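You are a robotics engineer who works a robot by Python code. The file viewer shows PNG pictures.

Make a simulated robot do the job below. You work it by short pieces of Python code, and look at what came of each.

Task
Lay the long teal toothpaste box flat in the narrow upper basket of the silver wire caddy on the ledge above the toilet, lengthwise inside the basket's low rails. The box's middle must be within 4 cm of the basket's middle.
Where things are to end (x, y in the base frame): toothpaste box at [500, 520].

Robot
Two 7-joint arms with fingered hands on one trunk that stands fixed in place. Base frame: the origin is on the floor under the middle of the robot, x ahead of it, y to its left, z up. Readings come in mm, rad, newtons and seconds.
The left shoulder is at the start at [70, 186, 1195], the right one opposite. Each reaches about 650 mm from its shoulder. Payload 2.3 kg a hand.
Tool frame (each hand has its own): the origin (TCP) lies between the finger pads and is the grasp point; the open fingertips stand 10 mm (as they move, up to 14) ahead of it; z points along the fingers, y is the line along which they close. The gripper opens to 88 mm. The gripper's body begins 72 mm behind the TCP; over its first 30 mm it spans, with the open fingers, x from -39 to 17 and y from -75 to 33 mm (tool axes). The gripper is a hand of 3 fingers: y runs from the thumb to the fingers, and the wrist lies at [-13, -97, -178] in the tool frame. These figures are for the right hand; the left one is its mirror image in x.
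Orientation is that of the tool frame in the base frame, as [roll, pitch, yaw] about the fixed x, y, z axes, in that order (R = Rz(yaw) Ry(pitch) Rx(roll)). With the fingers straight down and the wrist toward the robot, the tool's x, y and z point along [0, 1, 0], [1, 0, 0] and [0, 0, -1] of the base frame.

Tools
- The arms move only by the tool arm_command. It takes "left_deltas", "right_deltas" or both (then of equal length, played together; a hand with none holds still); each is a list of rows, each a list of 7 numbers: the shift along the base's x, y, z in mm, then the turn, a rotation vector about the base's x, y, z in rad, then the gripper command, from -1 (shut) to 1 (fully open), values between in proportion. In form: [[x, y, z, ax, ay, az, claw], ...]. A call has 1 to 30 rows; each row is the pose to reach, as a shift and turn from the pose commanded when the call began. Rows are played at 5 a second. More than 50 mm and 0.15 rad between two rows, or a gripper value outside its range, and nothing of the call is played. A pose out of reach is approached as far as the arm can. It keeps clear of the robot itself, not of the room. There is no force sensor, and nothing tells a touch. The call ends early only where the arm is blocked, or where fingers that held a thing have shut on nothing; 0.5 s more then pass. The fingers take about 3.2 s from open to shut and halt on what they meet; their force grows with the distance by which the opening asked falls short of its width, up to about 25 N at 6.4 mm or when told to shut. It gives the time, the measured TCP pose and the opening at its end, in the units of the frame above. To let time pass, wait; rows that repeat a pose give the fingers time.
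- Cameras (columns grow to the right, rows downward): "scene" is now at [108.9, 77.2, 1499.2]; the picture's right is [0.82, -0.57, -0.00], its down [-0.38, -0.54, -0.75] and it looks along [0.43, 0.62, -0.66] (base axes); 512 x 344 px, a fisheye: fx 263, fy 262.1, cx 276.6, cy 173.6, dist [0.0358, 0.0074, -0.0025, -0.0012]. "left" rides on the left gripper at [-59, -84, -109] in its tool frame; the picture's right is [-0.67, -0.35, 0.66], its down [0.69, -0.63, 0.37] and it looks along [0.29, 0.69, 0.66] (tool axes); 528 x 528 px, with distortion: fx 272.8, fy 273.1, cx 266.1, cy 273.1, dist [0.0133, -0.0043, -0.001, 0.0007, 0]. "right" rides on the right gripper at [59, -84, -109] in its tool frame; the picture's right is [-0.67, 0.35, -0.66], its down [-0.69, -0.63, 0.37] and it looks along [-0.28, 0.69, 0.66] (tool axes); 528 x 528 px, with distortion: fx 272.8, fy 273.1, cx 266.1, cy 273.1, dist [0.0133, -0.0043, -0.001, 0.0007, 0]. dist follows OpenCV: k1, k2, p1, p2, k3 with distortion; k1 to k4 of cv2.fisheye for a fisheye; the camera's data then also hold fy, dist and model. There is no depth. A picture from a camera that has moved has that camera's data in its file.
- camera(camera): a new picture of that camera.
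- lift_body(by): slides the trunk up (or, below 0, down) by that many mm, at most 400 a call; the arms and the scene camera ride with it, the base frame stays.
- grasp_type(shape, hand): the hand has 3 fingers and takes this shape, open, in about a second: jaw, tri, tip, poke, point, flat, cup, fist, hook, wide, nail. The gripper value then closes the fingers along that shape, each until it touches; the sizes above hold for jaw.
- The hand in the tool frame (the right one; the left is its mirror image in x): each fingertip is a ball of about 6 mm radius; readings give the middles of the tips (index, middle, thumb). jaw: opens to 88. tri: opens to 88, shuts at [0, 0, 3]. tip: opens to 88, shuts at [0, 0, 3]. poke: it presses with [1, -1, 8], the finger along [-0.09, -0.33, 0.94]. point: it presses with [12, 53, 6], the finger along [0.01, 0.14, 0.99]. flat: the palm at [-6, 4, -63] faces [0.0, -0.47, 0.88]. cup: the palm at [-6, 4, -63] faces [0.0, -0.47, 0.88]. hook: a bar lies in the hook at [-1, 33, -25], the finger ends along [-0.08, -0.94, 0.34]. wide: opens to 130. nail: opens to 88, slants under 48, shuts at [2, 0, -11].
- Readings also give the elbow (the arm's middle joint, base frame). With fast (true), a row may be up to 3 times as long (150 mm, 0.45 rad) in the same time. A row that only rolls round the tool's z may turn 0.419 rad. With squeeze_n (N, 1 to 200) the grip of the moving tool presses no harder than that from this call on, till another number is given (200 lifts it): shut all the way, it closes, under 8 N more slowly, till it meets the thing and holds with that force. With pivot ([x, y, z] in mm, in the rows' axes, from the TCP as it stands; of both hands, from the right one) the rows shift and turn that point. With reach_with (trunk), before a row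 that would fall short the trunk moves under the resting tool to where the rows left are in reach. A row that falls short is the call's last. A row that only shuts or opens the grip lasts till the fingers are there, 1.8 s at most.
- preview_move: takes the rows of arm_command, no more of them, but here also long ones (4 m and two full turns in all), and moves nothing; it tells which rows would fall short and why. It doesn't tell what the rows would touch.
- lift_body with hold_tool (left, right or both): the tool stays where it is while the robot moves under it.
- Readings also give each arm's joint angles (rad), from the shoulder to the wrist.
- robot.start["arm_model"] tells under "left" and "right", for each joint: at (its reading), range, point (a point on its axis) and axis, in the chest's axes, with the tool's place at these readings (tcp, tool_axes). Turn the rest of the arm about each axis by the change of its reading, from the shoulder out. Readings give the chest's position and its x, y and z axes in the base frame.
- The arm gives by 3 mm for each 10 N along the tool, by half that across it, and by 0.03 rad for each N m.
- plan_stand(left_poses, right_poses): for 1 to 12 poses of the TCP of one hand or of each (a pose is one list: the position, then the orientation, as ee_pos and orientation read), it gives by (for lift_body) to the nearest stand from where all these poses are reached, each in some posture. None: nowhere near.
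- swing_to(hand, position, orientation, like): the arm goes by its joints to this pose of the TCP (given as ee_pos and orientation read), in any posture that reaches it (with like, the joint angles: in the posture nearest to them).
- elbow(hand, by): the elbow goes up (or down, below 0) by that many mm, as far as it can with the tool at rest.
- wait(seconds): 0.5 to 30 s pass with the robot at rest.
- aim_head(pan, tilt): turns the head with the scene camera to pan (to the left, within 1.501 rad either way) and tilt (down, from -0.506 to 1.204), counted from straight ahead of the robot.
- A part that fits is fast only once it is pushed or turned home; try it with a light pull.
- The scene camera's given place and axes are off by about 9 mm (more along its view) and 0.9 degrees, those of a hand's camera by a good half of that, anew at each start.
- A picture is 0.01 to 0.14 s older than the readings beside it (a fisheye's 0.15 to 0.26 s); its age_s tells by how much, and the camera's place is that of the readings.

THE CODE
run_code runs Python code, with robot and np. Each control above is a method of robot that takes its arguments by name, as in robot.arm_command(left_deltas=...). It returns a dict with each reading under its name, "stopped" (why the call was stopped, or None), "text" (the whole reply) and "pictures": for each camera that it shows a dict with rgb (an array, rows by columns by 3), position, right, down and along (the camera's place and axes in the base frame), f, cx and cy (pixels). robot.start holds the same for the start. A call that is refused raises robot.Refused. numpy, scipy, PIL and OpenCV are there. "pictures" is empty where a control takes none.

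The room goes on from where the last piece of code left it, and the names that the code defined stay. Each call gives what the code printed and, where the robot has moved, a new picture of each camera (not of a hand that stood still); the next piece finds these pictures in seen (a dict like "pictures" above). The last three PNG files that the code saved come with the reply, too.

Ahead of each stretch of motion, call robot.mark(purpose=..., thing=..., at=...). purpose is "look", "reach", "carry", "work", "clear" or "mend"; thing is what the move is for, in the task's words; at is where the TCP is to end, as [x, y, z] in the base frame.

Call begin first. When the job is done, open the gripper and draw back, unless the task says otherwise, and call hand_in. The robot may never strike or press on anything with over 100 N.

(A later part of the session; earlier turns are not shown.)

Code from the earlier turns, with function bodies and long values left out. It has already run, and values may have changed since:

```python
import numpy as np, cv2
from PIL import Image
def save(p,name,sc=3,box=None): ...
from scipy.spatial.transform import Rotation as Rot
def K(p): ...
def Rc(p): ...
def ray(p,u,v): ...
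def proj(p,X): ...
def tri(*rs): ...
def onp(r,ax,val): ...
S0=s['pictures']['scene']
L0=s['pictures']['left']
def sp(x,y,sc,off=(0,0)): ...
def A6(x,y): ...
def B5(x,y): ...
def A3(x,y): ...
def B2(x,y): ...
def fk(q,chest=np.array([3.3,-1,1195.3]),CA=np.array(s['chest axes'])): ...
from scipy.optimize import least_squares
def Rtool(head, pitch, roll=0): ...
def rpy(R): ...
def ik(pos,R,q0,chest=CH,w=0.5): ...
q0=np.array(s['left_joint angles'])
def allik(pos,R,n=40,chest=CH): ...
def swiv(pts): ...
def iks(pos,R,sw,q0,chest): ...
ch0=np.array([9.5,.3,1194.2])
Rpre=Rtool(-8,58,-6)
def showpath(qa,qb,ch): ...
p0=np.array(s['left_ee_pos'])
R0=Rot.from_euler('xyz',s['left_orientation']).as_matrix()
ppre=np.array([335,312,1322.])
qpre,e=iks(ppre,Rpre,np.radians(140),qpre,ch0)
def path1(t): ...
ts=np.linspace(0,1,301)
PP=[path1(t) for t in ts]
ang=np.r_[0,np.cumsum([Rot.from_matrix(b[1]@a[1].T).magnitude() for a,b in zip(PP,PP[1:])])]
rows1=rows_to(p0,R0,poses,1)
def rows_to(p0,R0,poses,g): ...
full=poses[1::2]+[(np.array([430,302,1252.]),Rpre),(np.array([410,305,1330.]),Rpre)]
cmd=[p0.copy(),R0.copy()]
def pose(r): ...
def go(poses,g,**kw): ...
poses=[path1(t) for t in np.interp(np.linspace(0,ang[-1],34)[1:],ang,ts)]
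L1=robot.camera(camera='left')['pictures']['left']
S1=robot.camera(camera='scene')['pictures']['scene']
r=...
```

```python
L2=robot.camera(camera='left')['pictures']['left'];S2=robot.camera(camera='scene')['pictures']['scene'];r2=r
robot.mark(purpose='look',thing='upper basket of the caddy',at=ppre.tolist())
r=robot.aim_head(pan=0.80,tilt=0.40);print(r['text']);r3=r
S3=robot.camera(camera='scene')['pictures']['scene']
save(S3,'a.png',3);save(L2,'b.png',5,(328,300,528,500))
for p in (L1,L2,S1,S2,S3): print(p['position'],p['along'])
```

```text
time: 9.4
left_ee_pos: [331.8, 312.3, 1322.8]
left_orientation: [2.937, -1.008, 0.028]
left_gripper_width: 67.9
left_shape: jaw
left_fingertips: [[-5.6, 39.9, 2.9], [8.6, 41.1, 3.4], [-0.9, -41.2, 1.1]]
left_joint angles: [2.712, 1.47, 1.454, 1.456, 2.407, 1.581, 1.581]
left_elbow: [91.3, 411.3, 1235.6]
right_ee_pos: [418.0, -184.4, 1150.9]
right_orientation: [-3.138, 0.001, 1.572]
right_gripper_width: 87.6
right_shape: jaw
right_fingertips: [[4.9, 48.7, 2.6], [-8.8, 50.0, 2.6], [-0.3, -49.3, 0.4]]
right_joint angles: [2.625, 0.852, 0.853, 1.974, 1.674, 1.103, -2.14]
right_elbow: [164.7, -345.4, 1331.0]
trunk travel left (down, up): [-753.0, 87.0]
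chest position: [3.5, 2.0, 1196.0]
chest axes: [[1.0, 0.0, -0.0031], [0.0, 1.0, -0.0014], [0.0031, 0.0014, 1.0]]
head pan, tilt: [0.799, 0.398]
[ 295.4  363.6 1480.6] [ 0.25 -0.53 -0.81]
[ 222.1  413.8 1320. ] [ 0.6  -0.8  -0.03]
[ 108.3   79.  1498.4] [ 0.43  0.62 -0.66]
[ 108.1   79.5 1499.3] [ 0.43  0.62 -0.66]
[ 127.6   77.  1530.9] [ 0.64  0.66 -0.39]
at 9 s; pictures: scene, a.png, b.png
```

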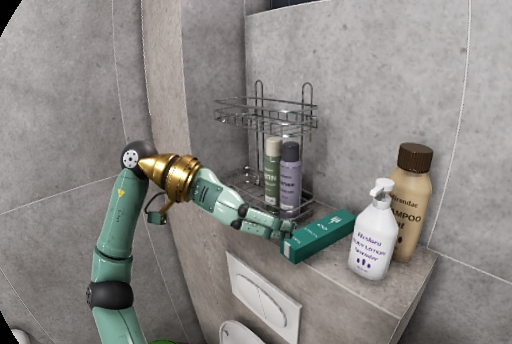

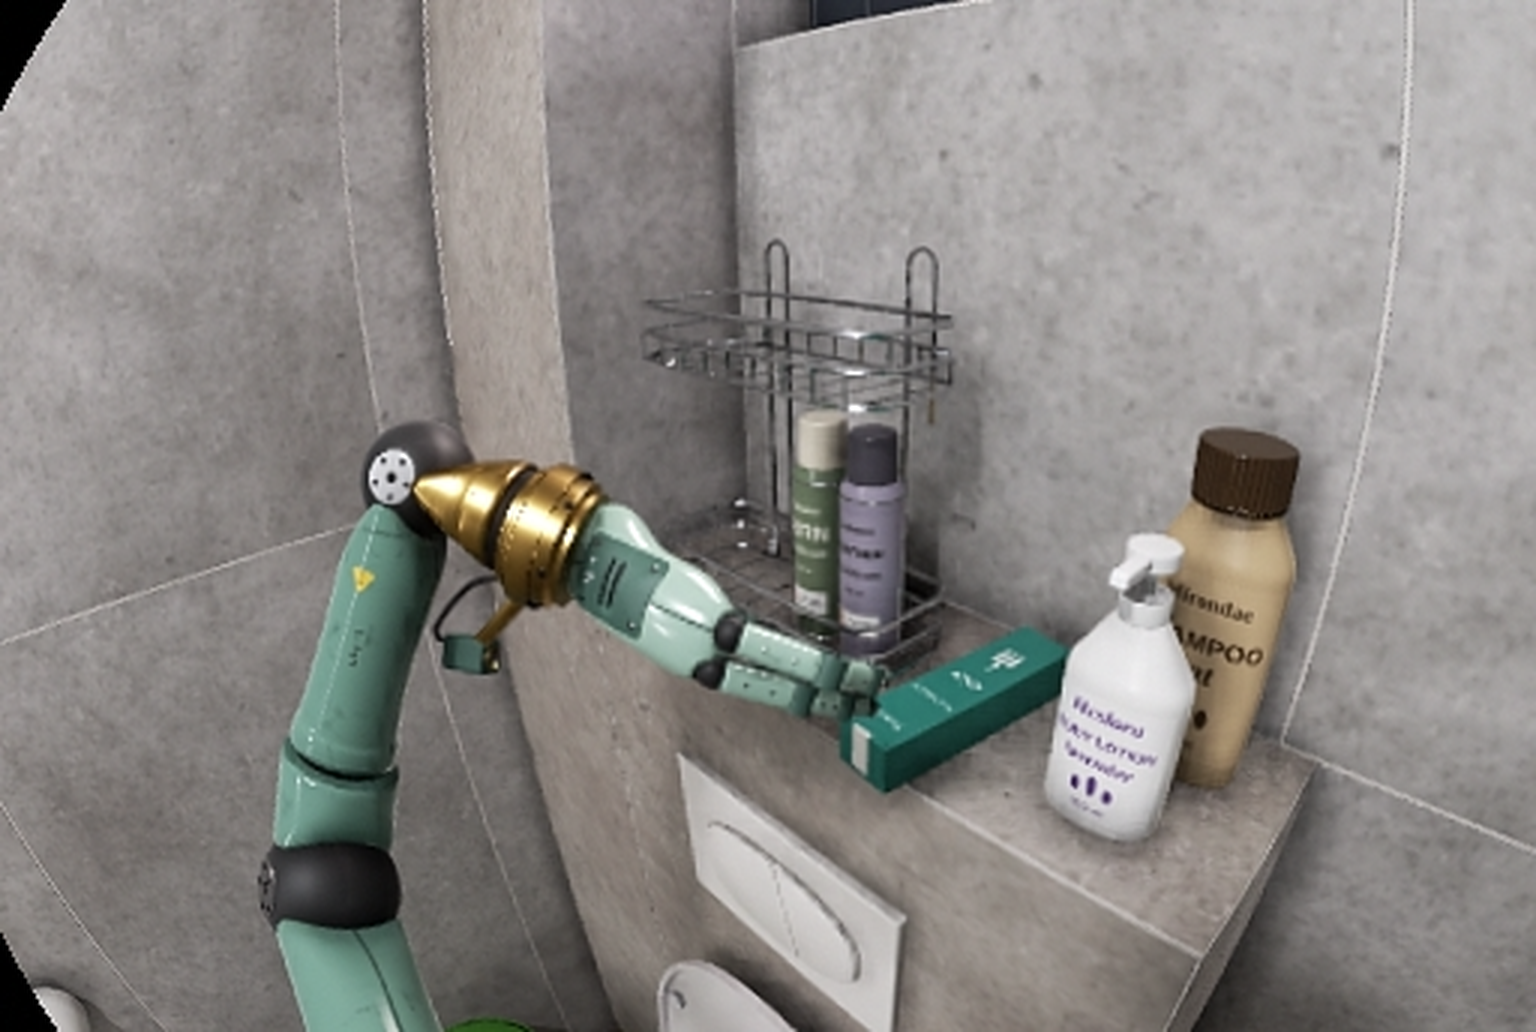

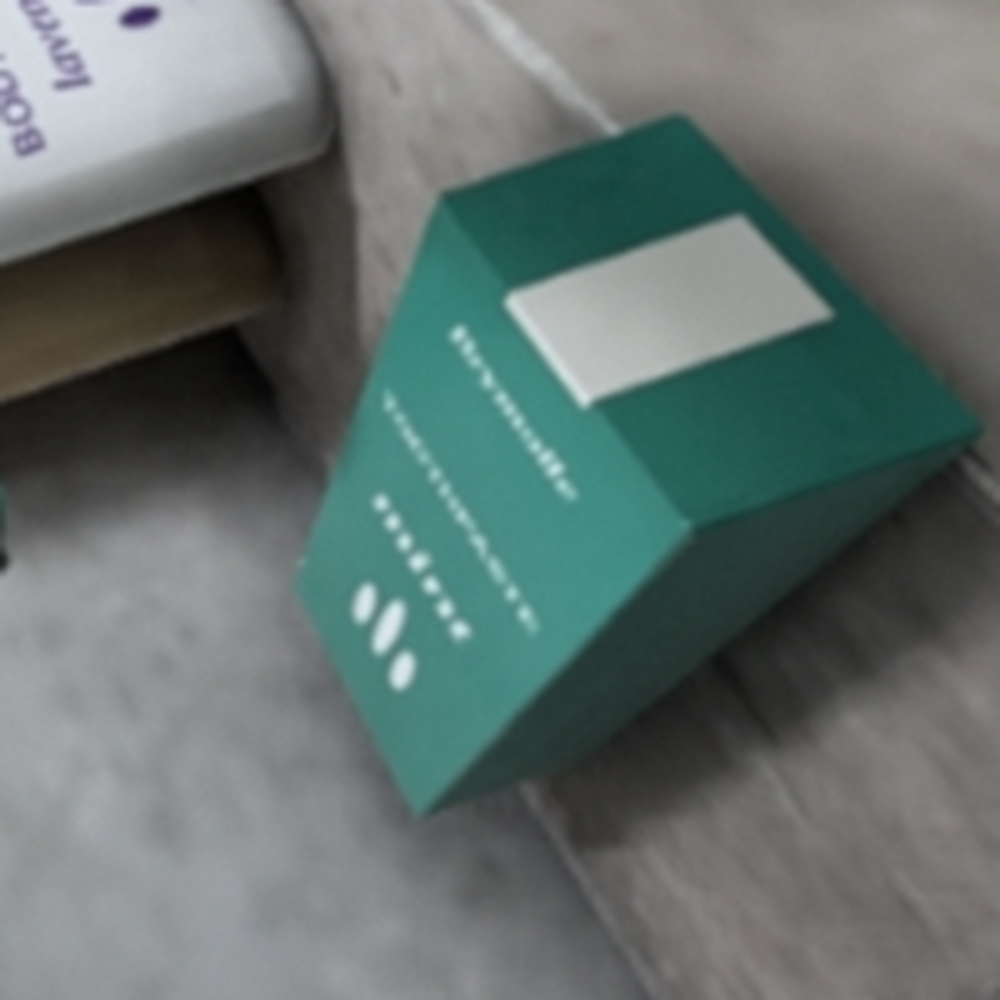

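```python
def avg(cam,n=6):
    ps=[robot.camera(camera=cam)['pictures'][cam] for i in range(n)]
    p=dict(ps[-1]);p['rgb']=np.mean([x['rgb'] for x in ps],0).round().astype(np.uint8);return p
S3=avg('scene')
save(S3,'a.png',11,(205,70,335,160));save(S3,'b.png',8,(230,160,390,280));save(L1,'c.png',6,(230,0,440,190))
```

```text
at 9 s; pictures: a.png, b.png, c.png
```

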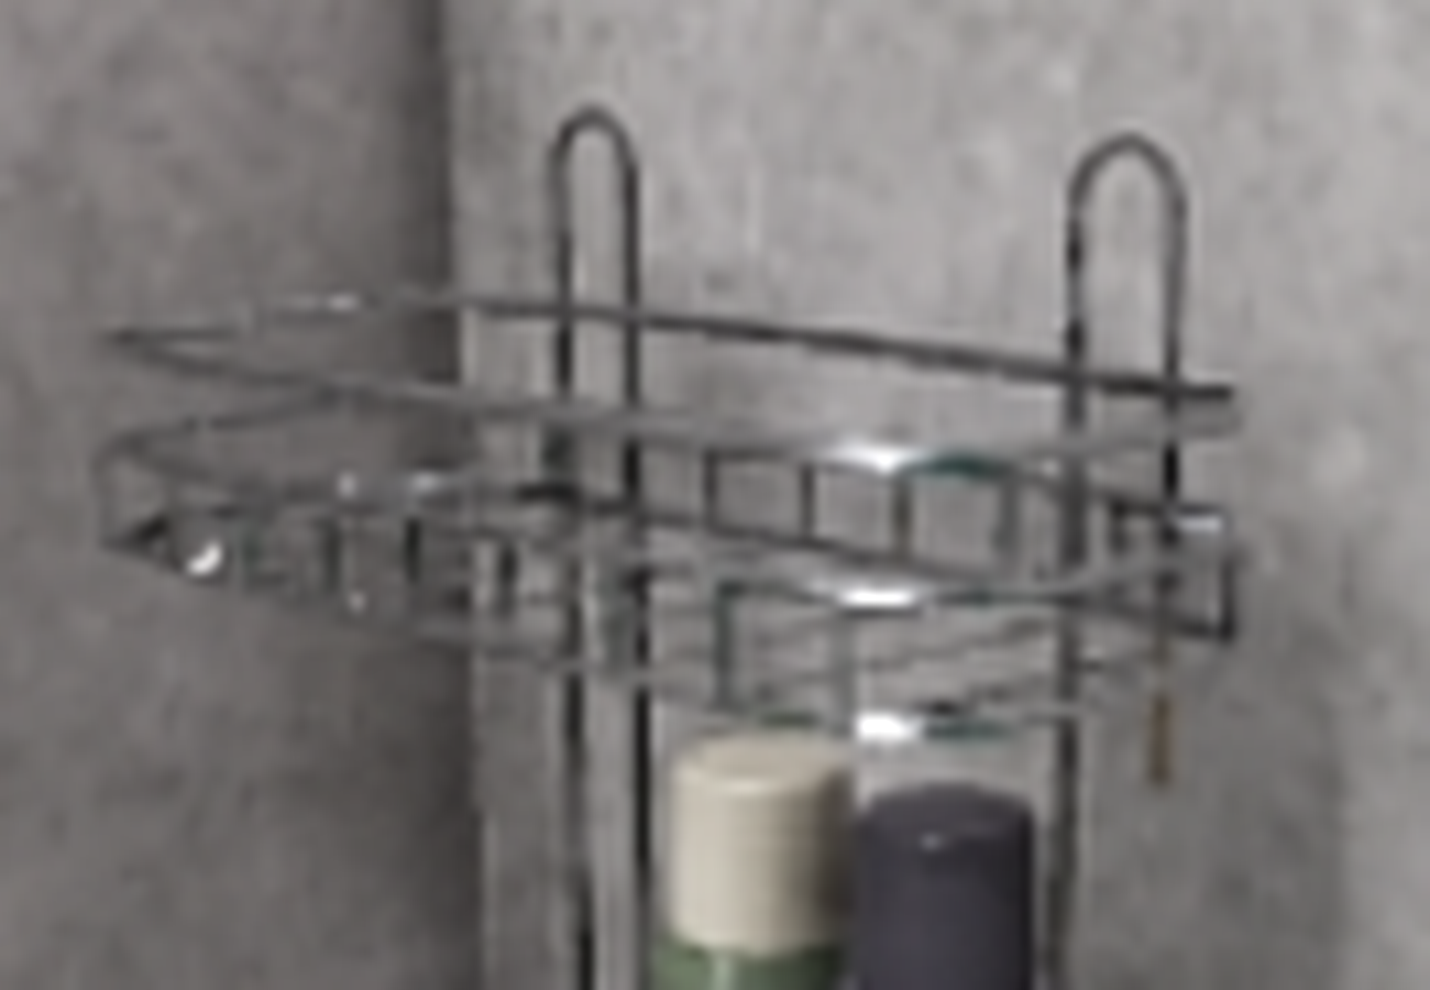

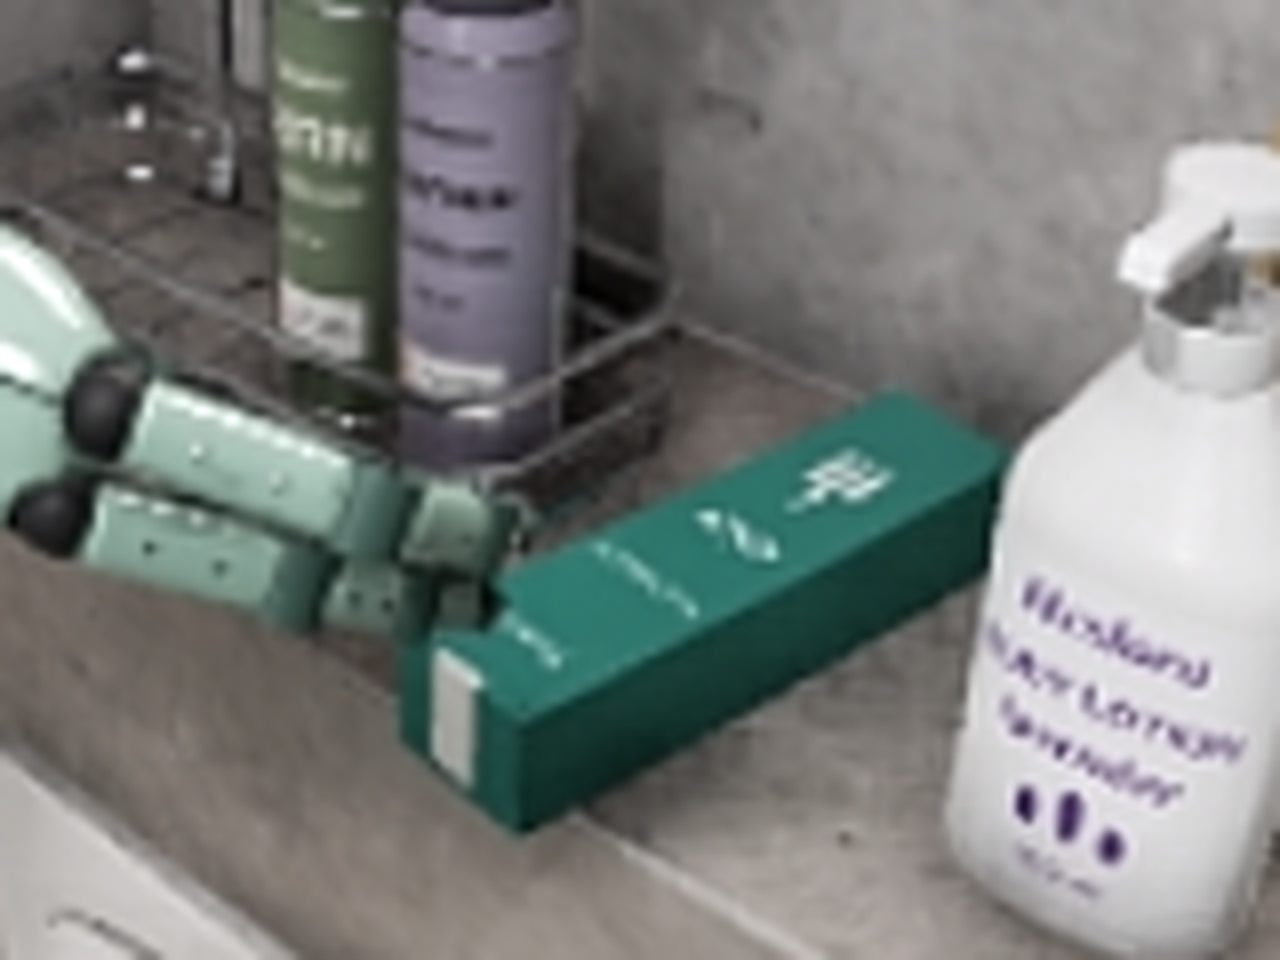

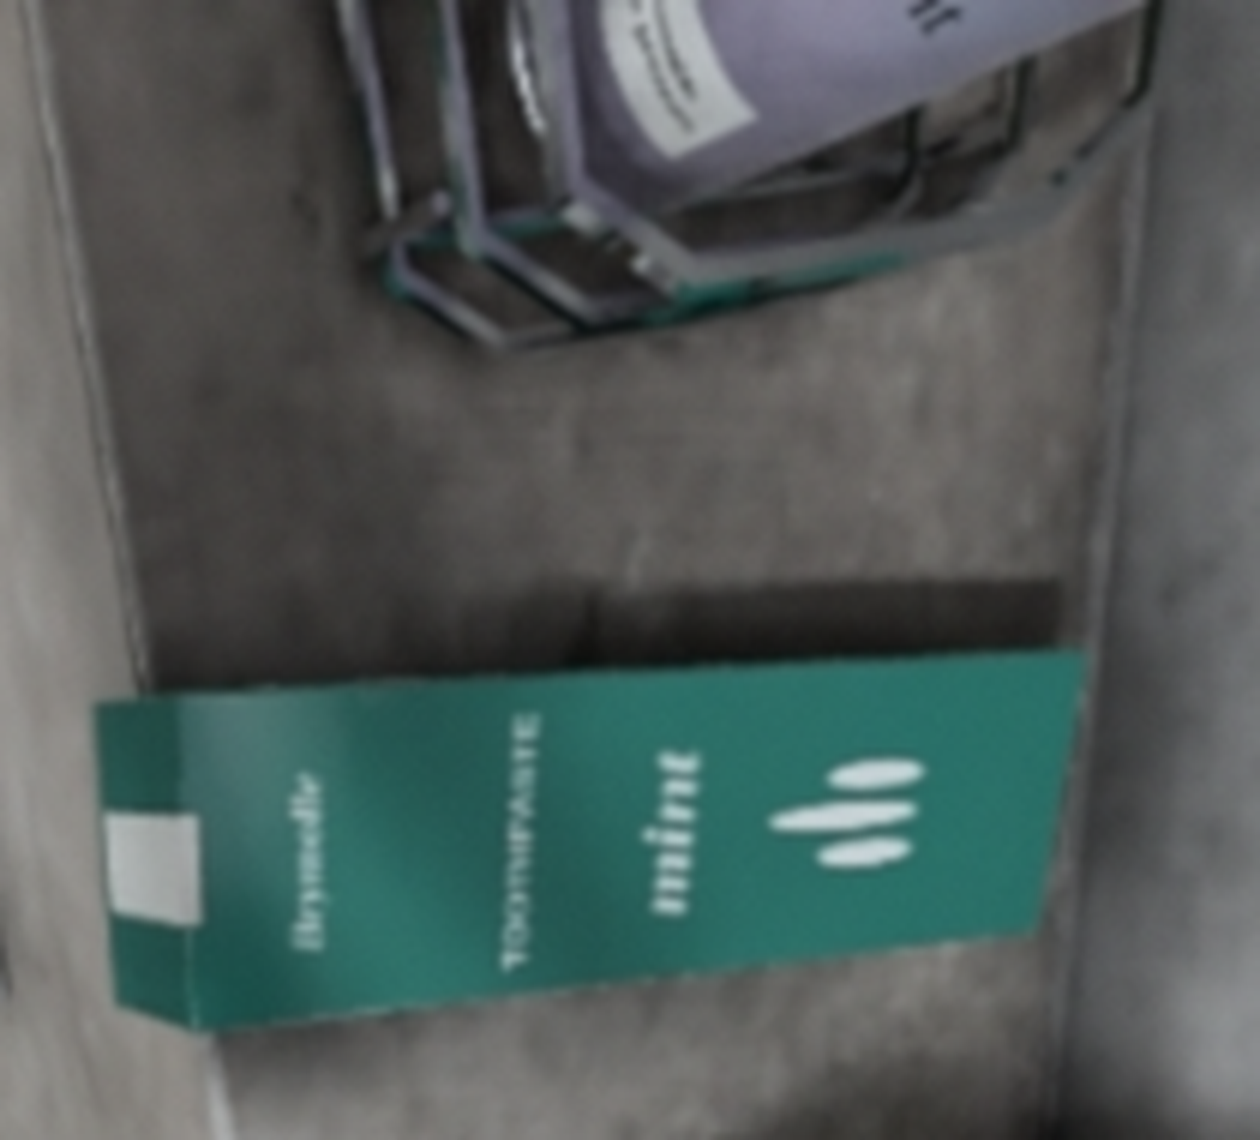

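```python
def corr(p,d):
    q=dict(p);R=Rc(p);U,_,Vt=np.linalg.svd(R);R=U@Vt
    q['position']=p['position']+R@d[:3];R2=R@Rot.from_rotvec(d[3:]).as_matrix()
    q['right'],q['down'],q['along']=R2.T;return q
obs=[]
def add(p,sc,off,sig=1.,**kw):
    for k,v in kw.items(): obs.append((p,k,np.array(sp(*v,sc,off)),sig))
add(L1,6,(230,0),NLB=(95,703),NRB=(116,1005),NLT=(180,694),NRT=(196,1032),FLT=(1088,648),FRT=(1038,931))
add(L2,5,(328,300),NRT=(443,192),NRB=(682,113),NLB=(985,428),NLT=(692,527),FLT=(420,820),FRT=(294,582))
add(S3,8,(230,160),NRT=(522,722),NRB=(522,836),NLB=(400,736),FLT=(897,386),FRT=(1008,450),logo=(1070,815))
add(S0,6,(250,0),NLT=(443,833),NLB=(430,930),NRB=(512,1008),NRT=(525,915),logo=(930,1043))
add(L0,5,(70,250),NLT=(716,782),NLB=(836,787))
add(S0,3,(0,0),lf=(1298,711),lb=(1430,549),pTL=(797,460),pBR=(974,768),far=(720,280))
add(L0,2,(0,0),lf=(791,523),lb=(617,366),pTL=(423,951),pBR=(739,796),far=(187,1042),logo=(579,579))
add(L1,2,(0,0),lf=(577,622),logo=(638,501),pBR=(402,314))
add(L2,1,(0,0),lf=(339,220),logo=(351,297))
add(S3,3,(0,0),lf=(1199,957),lb=(1316,762),pTL=(679,753))
names=['lf','lb','pTL','pBR','far','logo']
X0=np.array([[387,108,1228],[550,108,1228],[380,520,1130],[375,275,980],[385,643,1228],[407,190,1268.]])
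def boxpt(b,k):
    l=np.array([(1 if k[0]=='F' else -1)*b[4]/2,(1 if k[1]=='L' else -1)*b[5]/2,(1 if k[2]=='T' else -1)*b[6]/2])
    return b[:3]+Rot.from_euler('z',b[3]).apply(l)
pics=[L0,L1,L2,S0,S3]
def res(x,verbose=False):
    dS,dL,b=x[:6],x[6:12],x[12:19];X=x[19:37].reshape(-1,3);e=x[37:].reshape(-1,6)
    cams={id(p):corr(corr(p,dS if p['model']=='fisheye' else dL),e[i]) for i,p in enumerate(pics)}
    o=[]
    for p,k,uv,sg in obs:
        P=X[names.index(k)] if k in names else boxpt(b,k)
        d=(proj(cams[id(p)],P)[0]-uv);o+=list(d/(0.6*sg))
        if verbose and np.abs(d).max()>0.8: print([id(q) for q in pics].index(id(p)),k,d)
    o+=list(dS[:3]/6)+list(dS[3:]/.01)+list(dL[:3]/3.5)+list(dL[3:]/.006)+list((e[:,:3]/.7).ravel())+list((e[:,3:]/.002).ravel())
    o+=[(X[0,2]-X[1,2]),(X[0,2]-X[4,2]),X[0,2]-(b[2]-b[6]/2)]
    return np.array(o)
x0=np.r_[np.zeros(12),450,300,1248,-.14,170,45,35,X0.ravel(),np.zeros(30)]
sol=least_squares(res,x0,x_scale='jac');x=sol.x;res(x,True)
sd=np.sqrt(np.diag(np.linalg.inv(sol.jac.T@sol.jac)))
dS,dL,bx=x[:6],x[6:12],x[12:19]
print('cost',sol.cost,'dS',dS[:3],np.degrees(dS[3:]),'dL',dL[:3],np.degrees(dL[3:]));print('box',bx,np.degrees(bx[3]),sd[12:19]);print(dict(zip(names,x[19:37].reshape(-1,3).round(1).tolist())))
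def overlay(p,name,sc,box,pts=(),lines=(),rad=3):
    im=np.array(Image.fromarray(p['rgb']).crop(box).resize(((box[2]-box[0])*sc,(box[3]-box[1])*sc),Image.LANCZOS))
    f=lambda P:((proj(p,P)-box[:2]+.5)*sc-.5).round().astype(np.int32)
    for P in pts: cv2.circle(im,tuple(map(int,f(P)[0])),rad,(255,0,0),1 if rad>4 else -1)
    for i,l in enumerate(lines): cv2.polylines(im,[f(l)],False,[(255,0,0),(0,255,0),(255,255,0),(0,128,255)][i%4],1)
    Image.fromarray(im).save(name)
p,R=pose(r3);tips=[p+R@t for t in r3['left_fingertips']]
overlay(corr(L2,dL),'a.png',5,(180,230,360,440),tips)
overlay(corr(S3,dS),'b.png',8,(200,170,330,270),tips)
```

```text
4 FRT [1.4  0.26]
0 NLB [-0.89  0.03]
cost 19.361915907689603 dS [-1.11  1.6  -1.51] [-0.68 -0.64  0.53] dL [-1.45 -2.51  0.82] [ 0.1   0.33 -0.41]
box [ 475.65  321.21 1214.04   -0.14  169.68   44.65   35.32] -7.8347405716689495 [1.79 1.22 1.63 0.   1.57 0.45 0.45]
{'lf': [404.6, 107.7, 1195.7], 'lb': [596.4, 107.3, 1195.8], 'pTL': [395.2, 561.5, 1070.5], 'pBR': [392.9, 295.4, 908.5], 'far': [403.7, 701.6, 1195.8], 'logo': [444.0, 206.1, 1228.9]}
at 9 s; pictures: a.png, b.png
```

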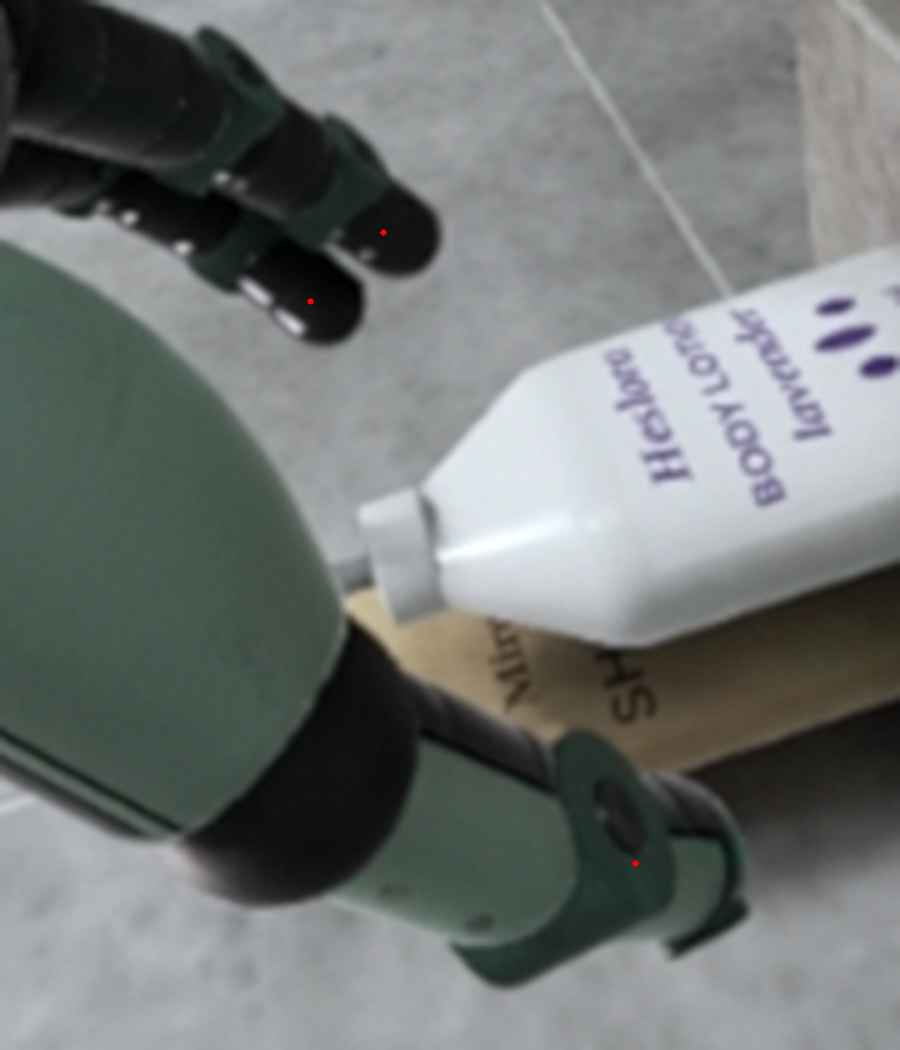

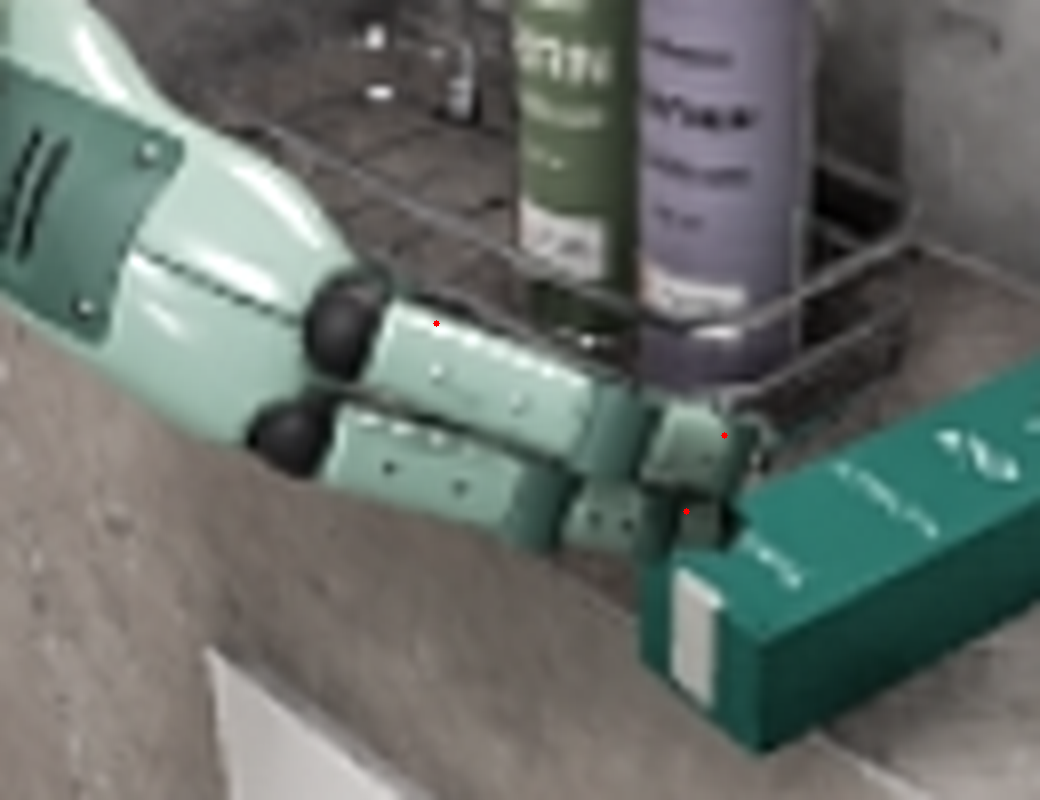

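```python
def ring(W,L,c,z,x0=0):
    return np.array([[x0,-L/2+c,z],[x0,L/2-c,z],[x0-c,L/2,z],[x0-W+c,L/2,z],[x0-W,L/2-c,z],[x0-W,-L/2+c,z],[x0-W+c,-L/2,z],[x0-c,-L/2,z],[x0,-L/2+c,z]])
def dens(P,n=8): return np.vstack([np.linspace(a,b,n,endpoint=False) for a,b in zip(P,P[1:])]+[P[-1:]])
cn='xb yc yaw Wl Ll cl zl0 zl1 zl2 Wu Lu cu zu0 zu1 zu2 u1 u2 du'.split()
def caddy(c):
    xb,yc,yaw,Wl,Ll,cl,zl0,zl1,zl2,Wu,Lu,cu,zu0,zu1,zu2,u1,u2,du=c
    m=dict(l0=ring(Wl,Ll,cl,zl0),l1=ring(Wl,Ll,cl,zl1),l2=ring(Wl,Ll,cl,zl2),u0=ring(Wu,Lu,cu,zu0),u1=ring(Wu,Lu,cu,zu1),u2=ring(Wu,Lu,cu,zu2))
    for k,y in dict(p0=u2,p1=u1,p2=-u1,p3=-u2).items(): m[k]=np.array([[du,y,zl0],[du,y,zu2+35]])
    R=Rot.from_euler('z',yaw,degrees=True).as_matrix()
    return {k:dens(v)@R.T+[xb,yc,0] for k,v in m.items()}
wobs=[]
def addw(p,sc,off,**kw):
    for k,v in kw.items(): wobs.append((p,k,np.array([sp(*a,sc,off) for a in v])))
addw(S3,11,(205,70),u2=[(480,305),(700,326),(900,350),(1050,372),(1200,392),(340,302),(260,315),(180,330),(108,338),(200,360),(300,378),(500,405),(700,433),(800,448),(880,457),(960,463),(1100,445),(1200,425),(1238,405)],
 u1=[(105,455),(200,428),(300,405),(200,482),(450,525),(720,578),(880,598),(980,600),(1100,583),(1230,550),(720,452),(810,462),(1130,505),(1200,520)],
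 u0=[(107,542),(300,605),(450,640),(600,675),(760,712),(890,728),(970,733),(1080,712),(680,522),(800,545),(900,568),(1130,612),(1225,635)],
 p0=[(560,200),(565,380),(575,750),(582,950)],p1=[(630,200),(633,380),(642,750),(645,950)],p2=[(1075,220),(1073,400),(1068,800),(1065,950)],p3=[(1178,220),(1170,470),(1160,760)])
addw(L1,6,(230,0),l0=[(350,20),(385,190),(400,280),(450,315),(500,345),(580,335)],l1=[(450,20),(460,150),(472,245),(530,280),(590,315)],l2=[(555,20),(565,120),(578,195),(635,235),(690,280),(850,250),(1040,210),(1090,165),(1130,125)])
addw(S0,6,(250,0),l2=[(255,435),(170,448),(90,480),(150,520),(250,575),(350,630),(440,675),(525,688),(600,668),(655,645),(620,598),(330,465)],l1=[(255,480),(490,748),(420,725),(600,720),(650,690)],l0=[(255,520),(100,570),(424,781)],p0=[(335,220),(328,430)],p1=[(375,160),(368,400)])
def sdist(uv,P):
    a=P[:-1];d=P[1:]-a;t=np.clip(((uv[:,None]-a)*d).sum(-1)/(d*d).sum(-1),0,1)
    v=uv[:,None]-(a+t[...,None]*d);n=np.linalg.norm(v,axis=-1);i=n.argmin(1);j=np.arange(len(uv))
    return n[j,i]*np.sign(d[i,0]*v[j,i,1]-d[i,1]*v[j,i,0])
def wres(c,dS=dS,dL=dL):
    m=caddy(c);o=[]
    for p,k,uv in wobs: o+=list(sdist(uv,proj(corr(p,dS if p['model']=='fisheye' else dL),m[k])))
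    return np.array(o+[(c[17]-3)/2])
c0=np.array([570,520,0,120,250,18,1200,1222,1245,90,250,18,1385,1408,1432,70,90,3.])
sc_=least_squares(wres,c0,loss='soft_l1',f_scale=.7);cc=sc_.x
print(sc_.cost,dict(zip(cn,cc.round(1).tolist())));print(np.sqrt(np.diag(np.linalg.inv(sc_.jac.T@sc_.jac)))*.5)
m=caddy(cc)
overlay(corr(S3,dS),'a.png',11,(205,70,335,160),lines=list(m.values()))
overlay(corr(S0,dS),'b.png',8,(250,0,390,150),lines=list(m.values()))
overlay(corr(L1,dL),'c.png',6,(230,0,440,100),lines=[m[k] for k in ('l0','l1','l2')])
```

```text
16.974424791298006 {'xb': 552.6, 'yc': 522.7, 'yaw': 1.1, 'Wl': 100.9, 'Ll': 262.7, 'cl': 14.4, 'zl0': 1195.0, 'zl1': 1217.9, 'zl2': 1241.7, 'Wu': 102.5, 'Lu': 267.9, 'cu': 19.0, 'zu0': 1401.0, 'zu1': 1422.8, 'zu2': 1447.1, 'u1': 66.2, 'u2': 91.0, 'du': 13.1}
[1.26 1.02 0.31 1.1  2.03 0.68 1.15 0.85 0.71 1.51 2.9  1.95 0.51 0.46 0.36 0.68 0.8  1.19]
at 9 s; pictures: a.png, b.png, c.png
```

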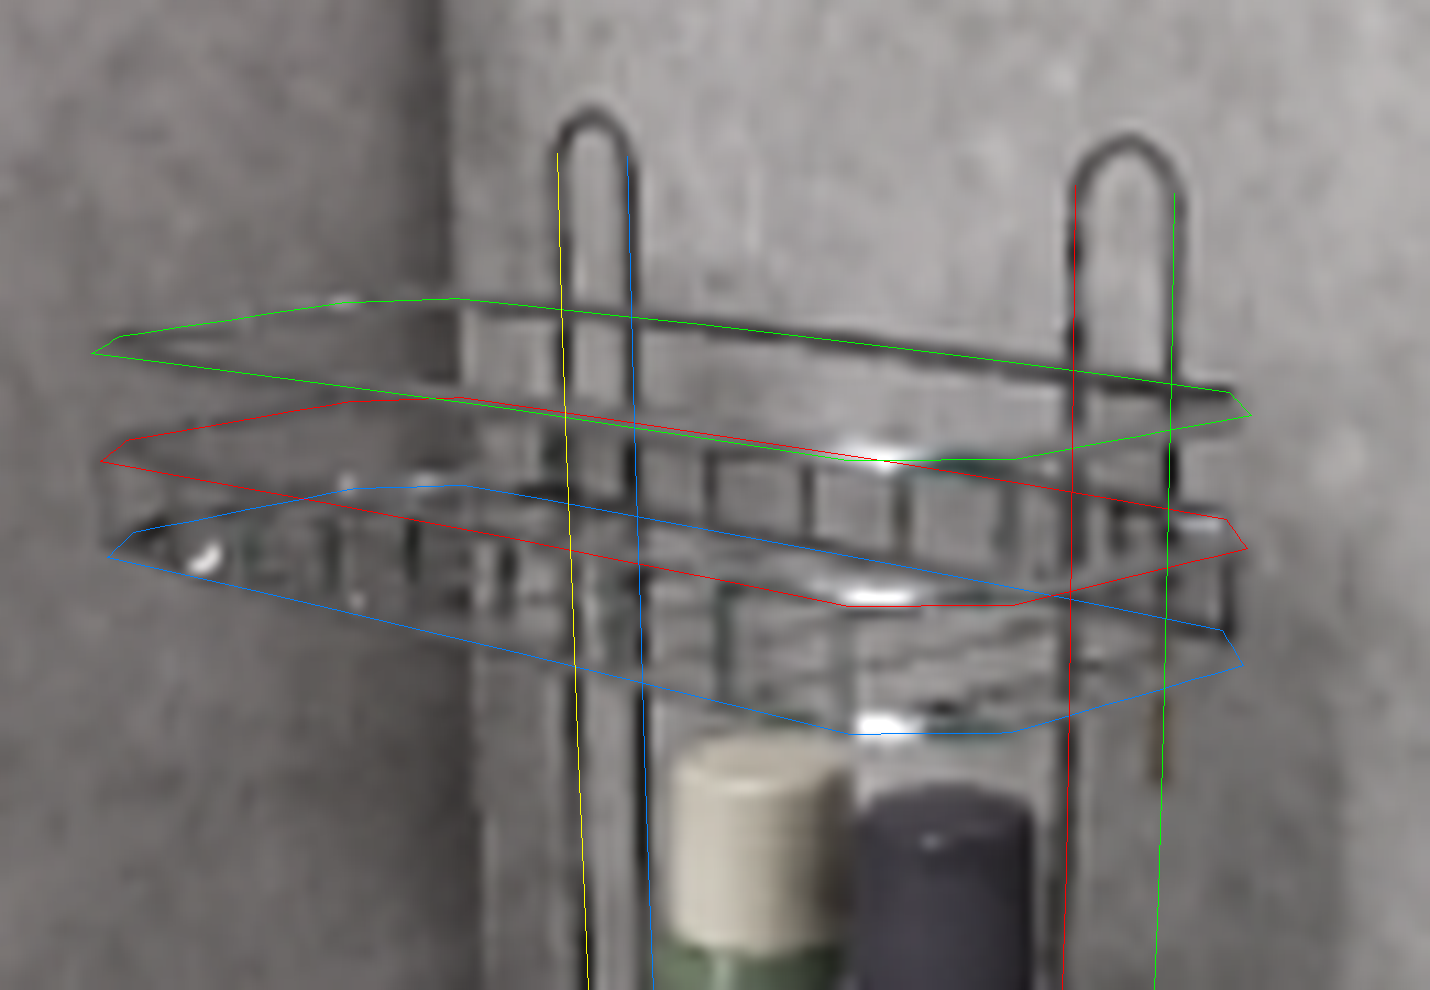

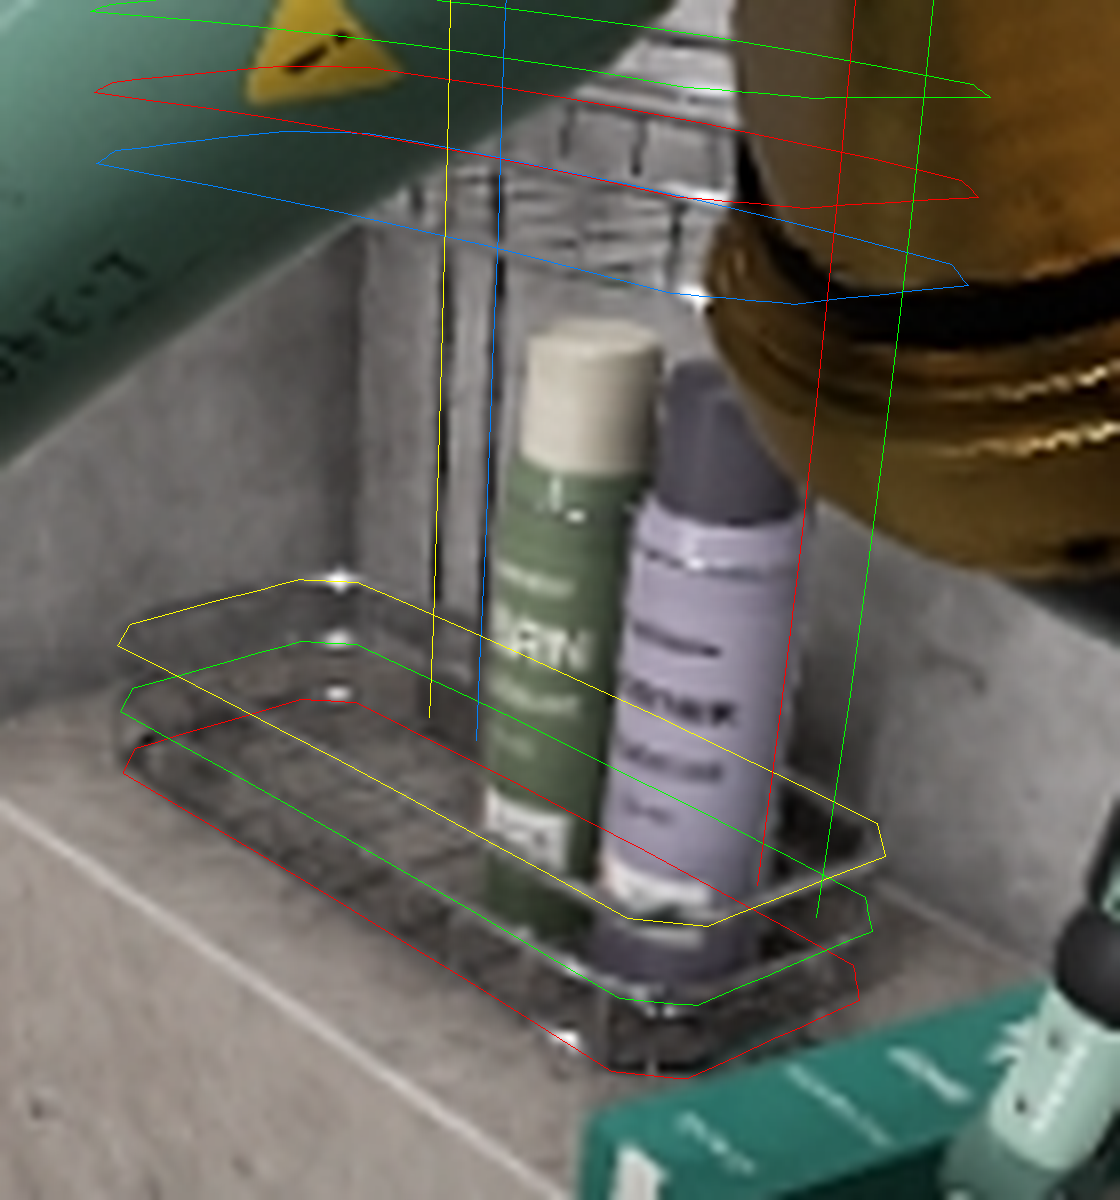

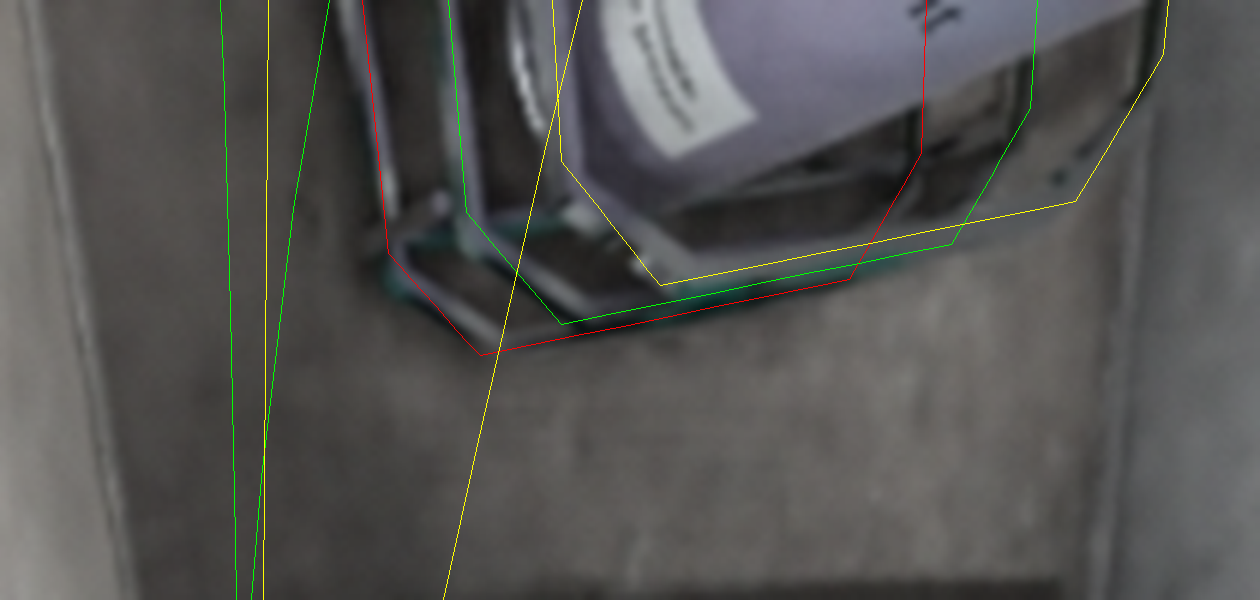

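```python
def toolpose_from_cam(Lp):
    Rct=np.array([[-0.67,-0.35,0.66],[0.69,-0.63,0.37],[0.29,0.69,0.66]]).T
    Rct=R0.T@Rc(L0);pc=R0.T@(L0['position']-p0)
    R=Rc(Lp)@np.linalg.inv(Rct);return Lp['position']-R@pc,R
def rect(pic,p,R,a,b,fix,ra,rb,name,sc=6):
    A,B=np.meshgrid(np.arange(ra[0]*sc,ra[1]*sc)/sc,np.arange(rb[0]*sc,rb[1]*sc)/sc)
    P=np.full(A.shape+(3,),float(fix));P[...,a]=A;P[...,b]=B
    uv=proj(pic,P.reshape(-1,3)@R.T+p).reshape(A.shape+(2,)).astype(np.float32)
    im=cv2.remap(pic['rgb'],uv[...,0],uv[...,1],cv2.INTER_CUBIC)
    for v in range(int(np.ceil(ra[0]/20))*20,ra[1],20):
        cv2.line(im,((v-ra[0])*sc,0),((v-ra[0])*sc,9999),(255,255,0),1);cv2.putText(im,str(v),((v-ra[0])*sc+2,14),0,.5,(255,0,0),1)
    for v in range(int(np.ceil(rb[0]/20))*20,rb[1],20):
        cv2.line(im,(0,(v-rb[0])*sc),(9999,(v-rb[0])*sc),(255,255,0),1);cv2.putText(im,str(v),(2,(v-rb[0])*sc-2),0,.5,(255,0,0),1)
    Image.fromarray(im).save(name);print(name,'cam in tool',R.T@(pic['position']-p))
pa,Ra=toolpose_from_cam(L1);pb,Rb=toolpose_from_cam(L2)
rect(corr(S1,dS),pa,Ra,2,1,0,(-170,30),(-110,70),'a.png')
rect(corr(S3,dS),pb,Rb,2,0,30,(-170,40),(-90,70),'b.png')
rect(corr(S0,dS),p0,R0,0,2,-48,(-90,70),(-150,30),'c.png')
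```

```text
a.png cam in tool [ 255.01 -180.39   -9.58]
b.png cam in tool [  60.84  283.02 -240.35]
c.png cam in tool [-110.23 -230.49 -155.27]
at 9 s; pictures: a.png, b.png, c.png
```

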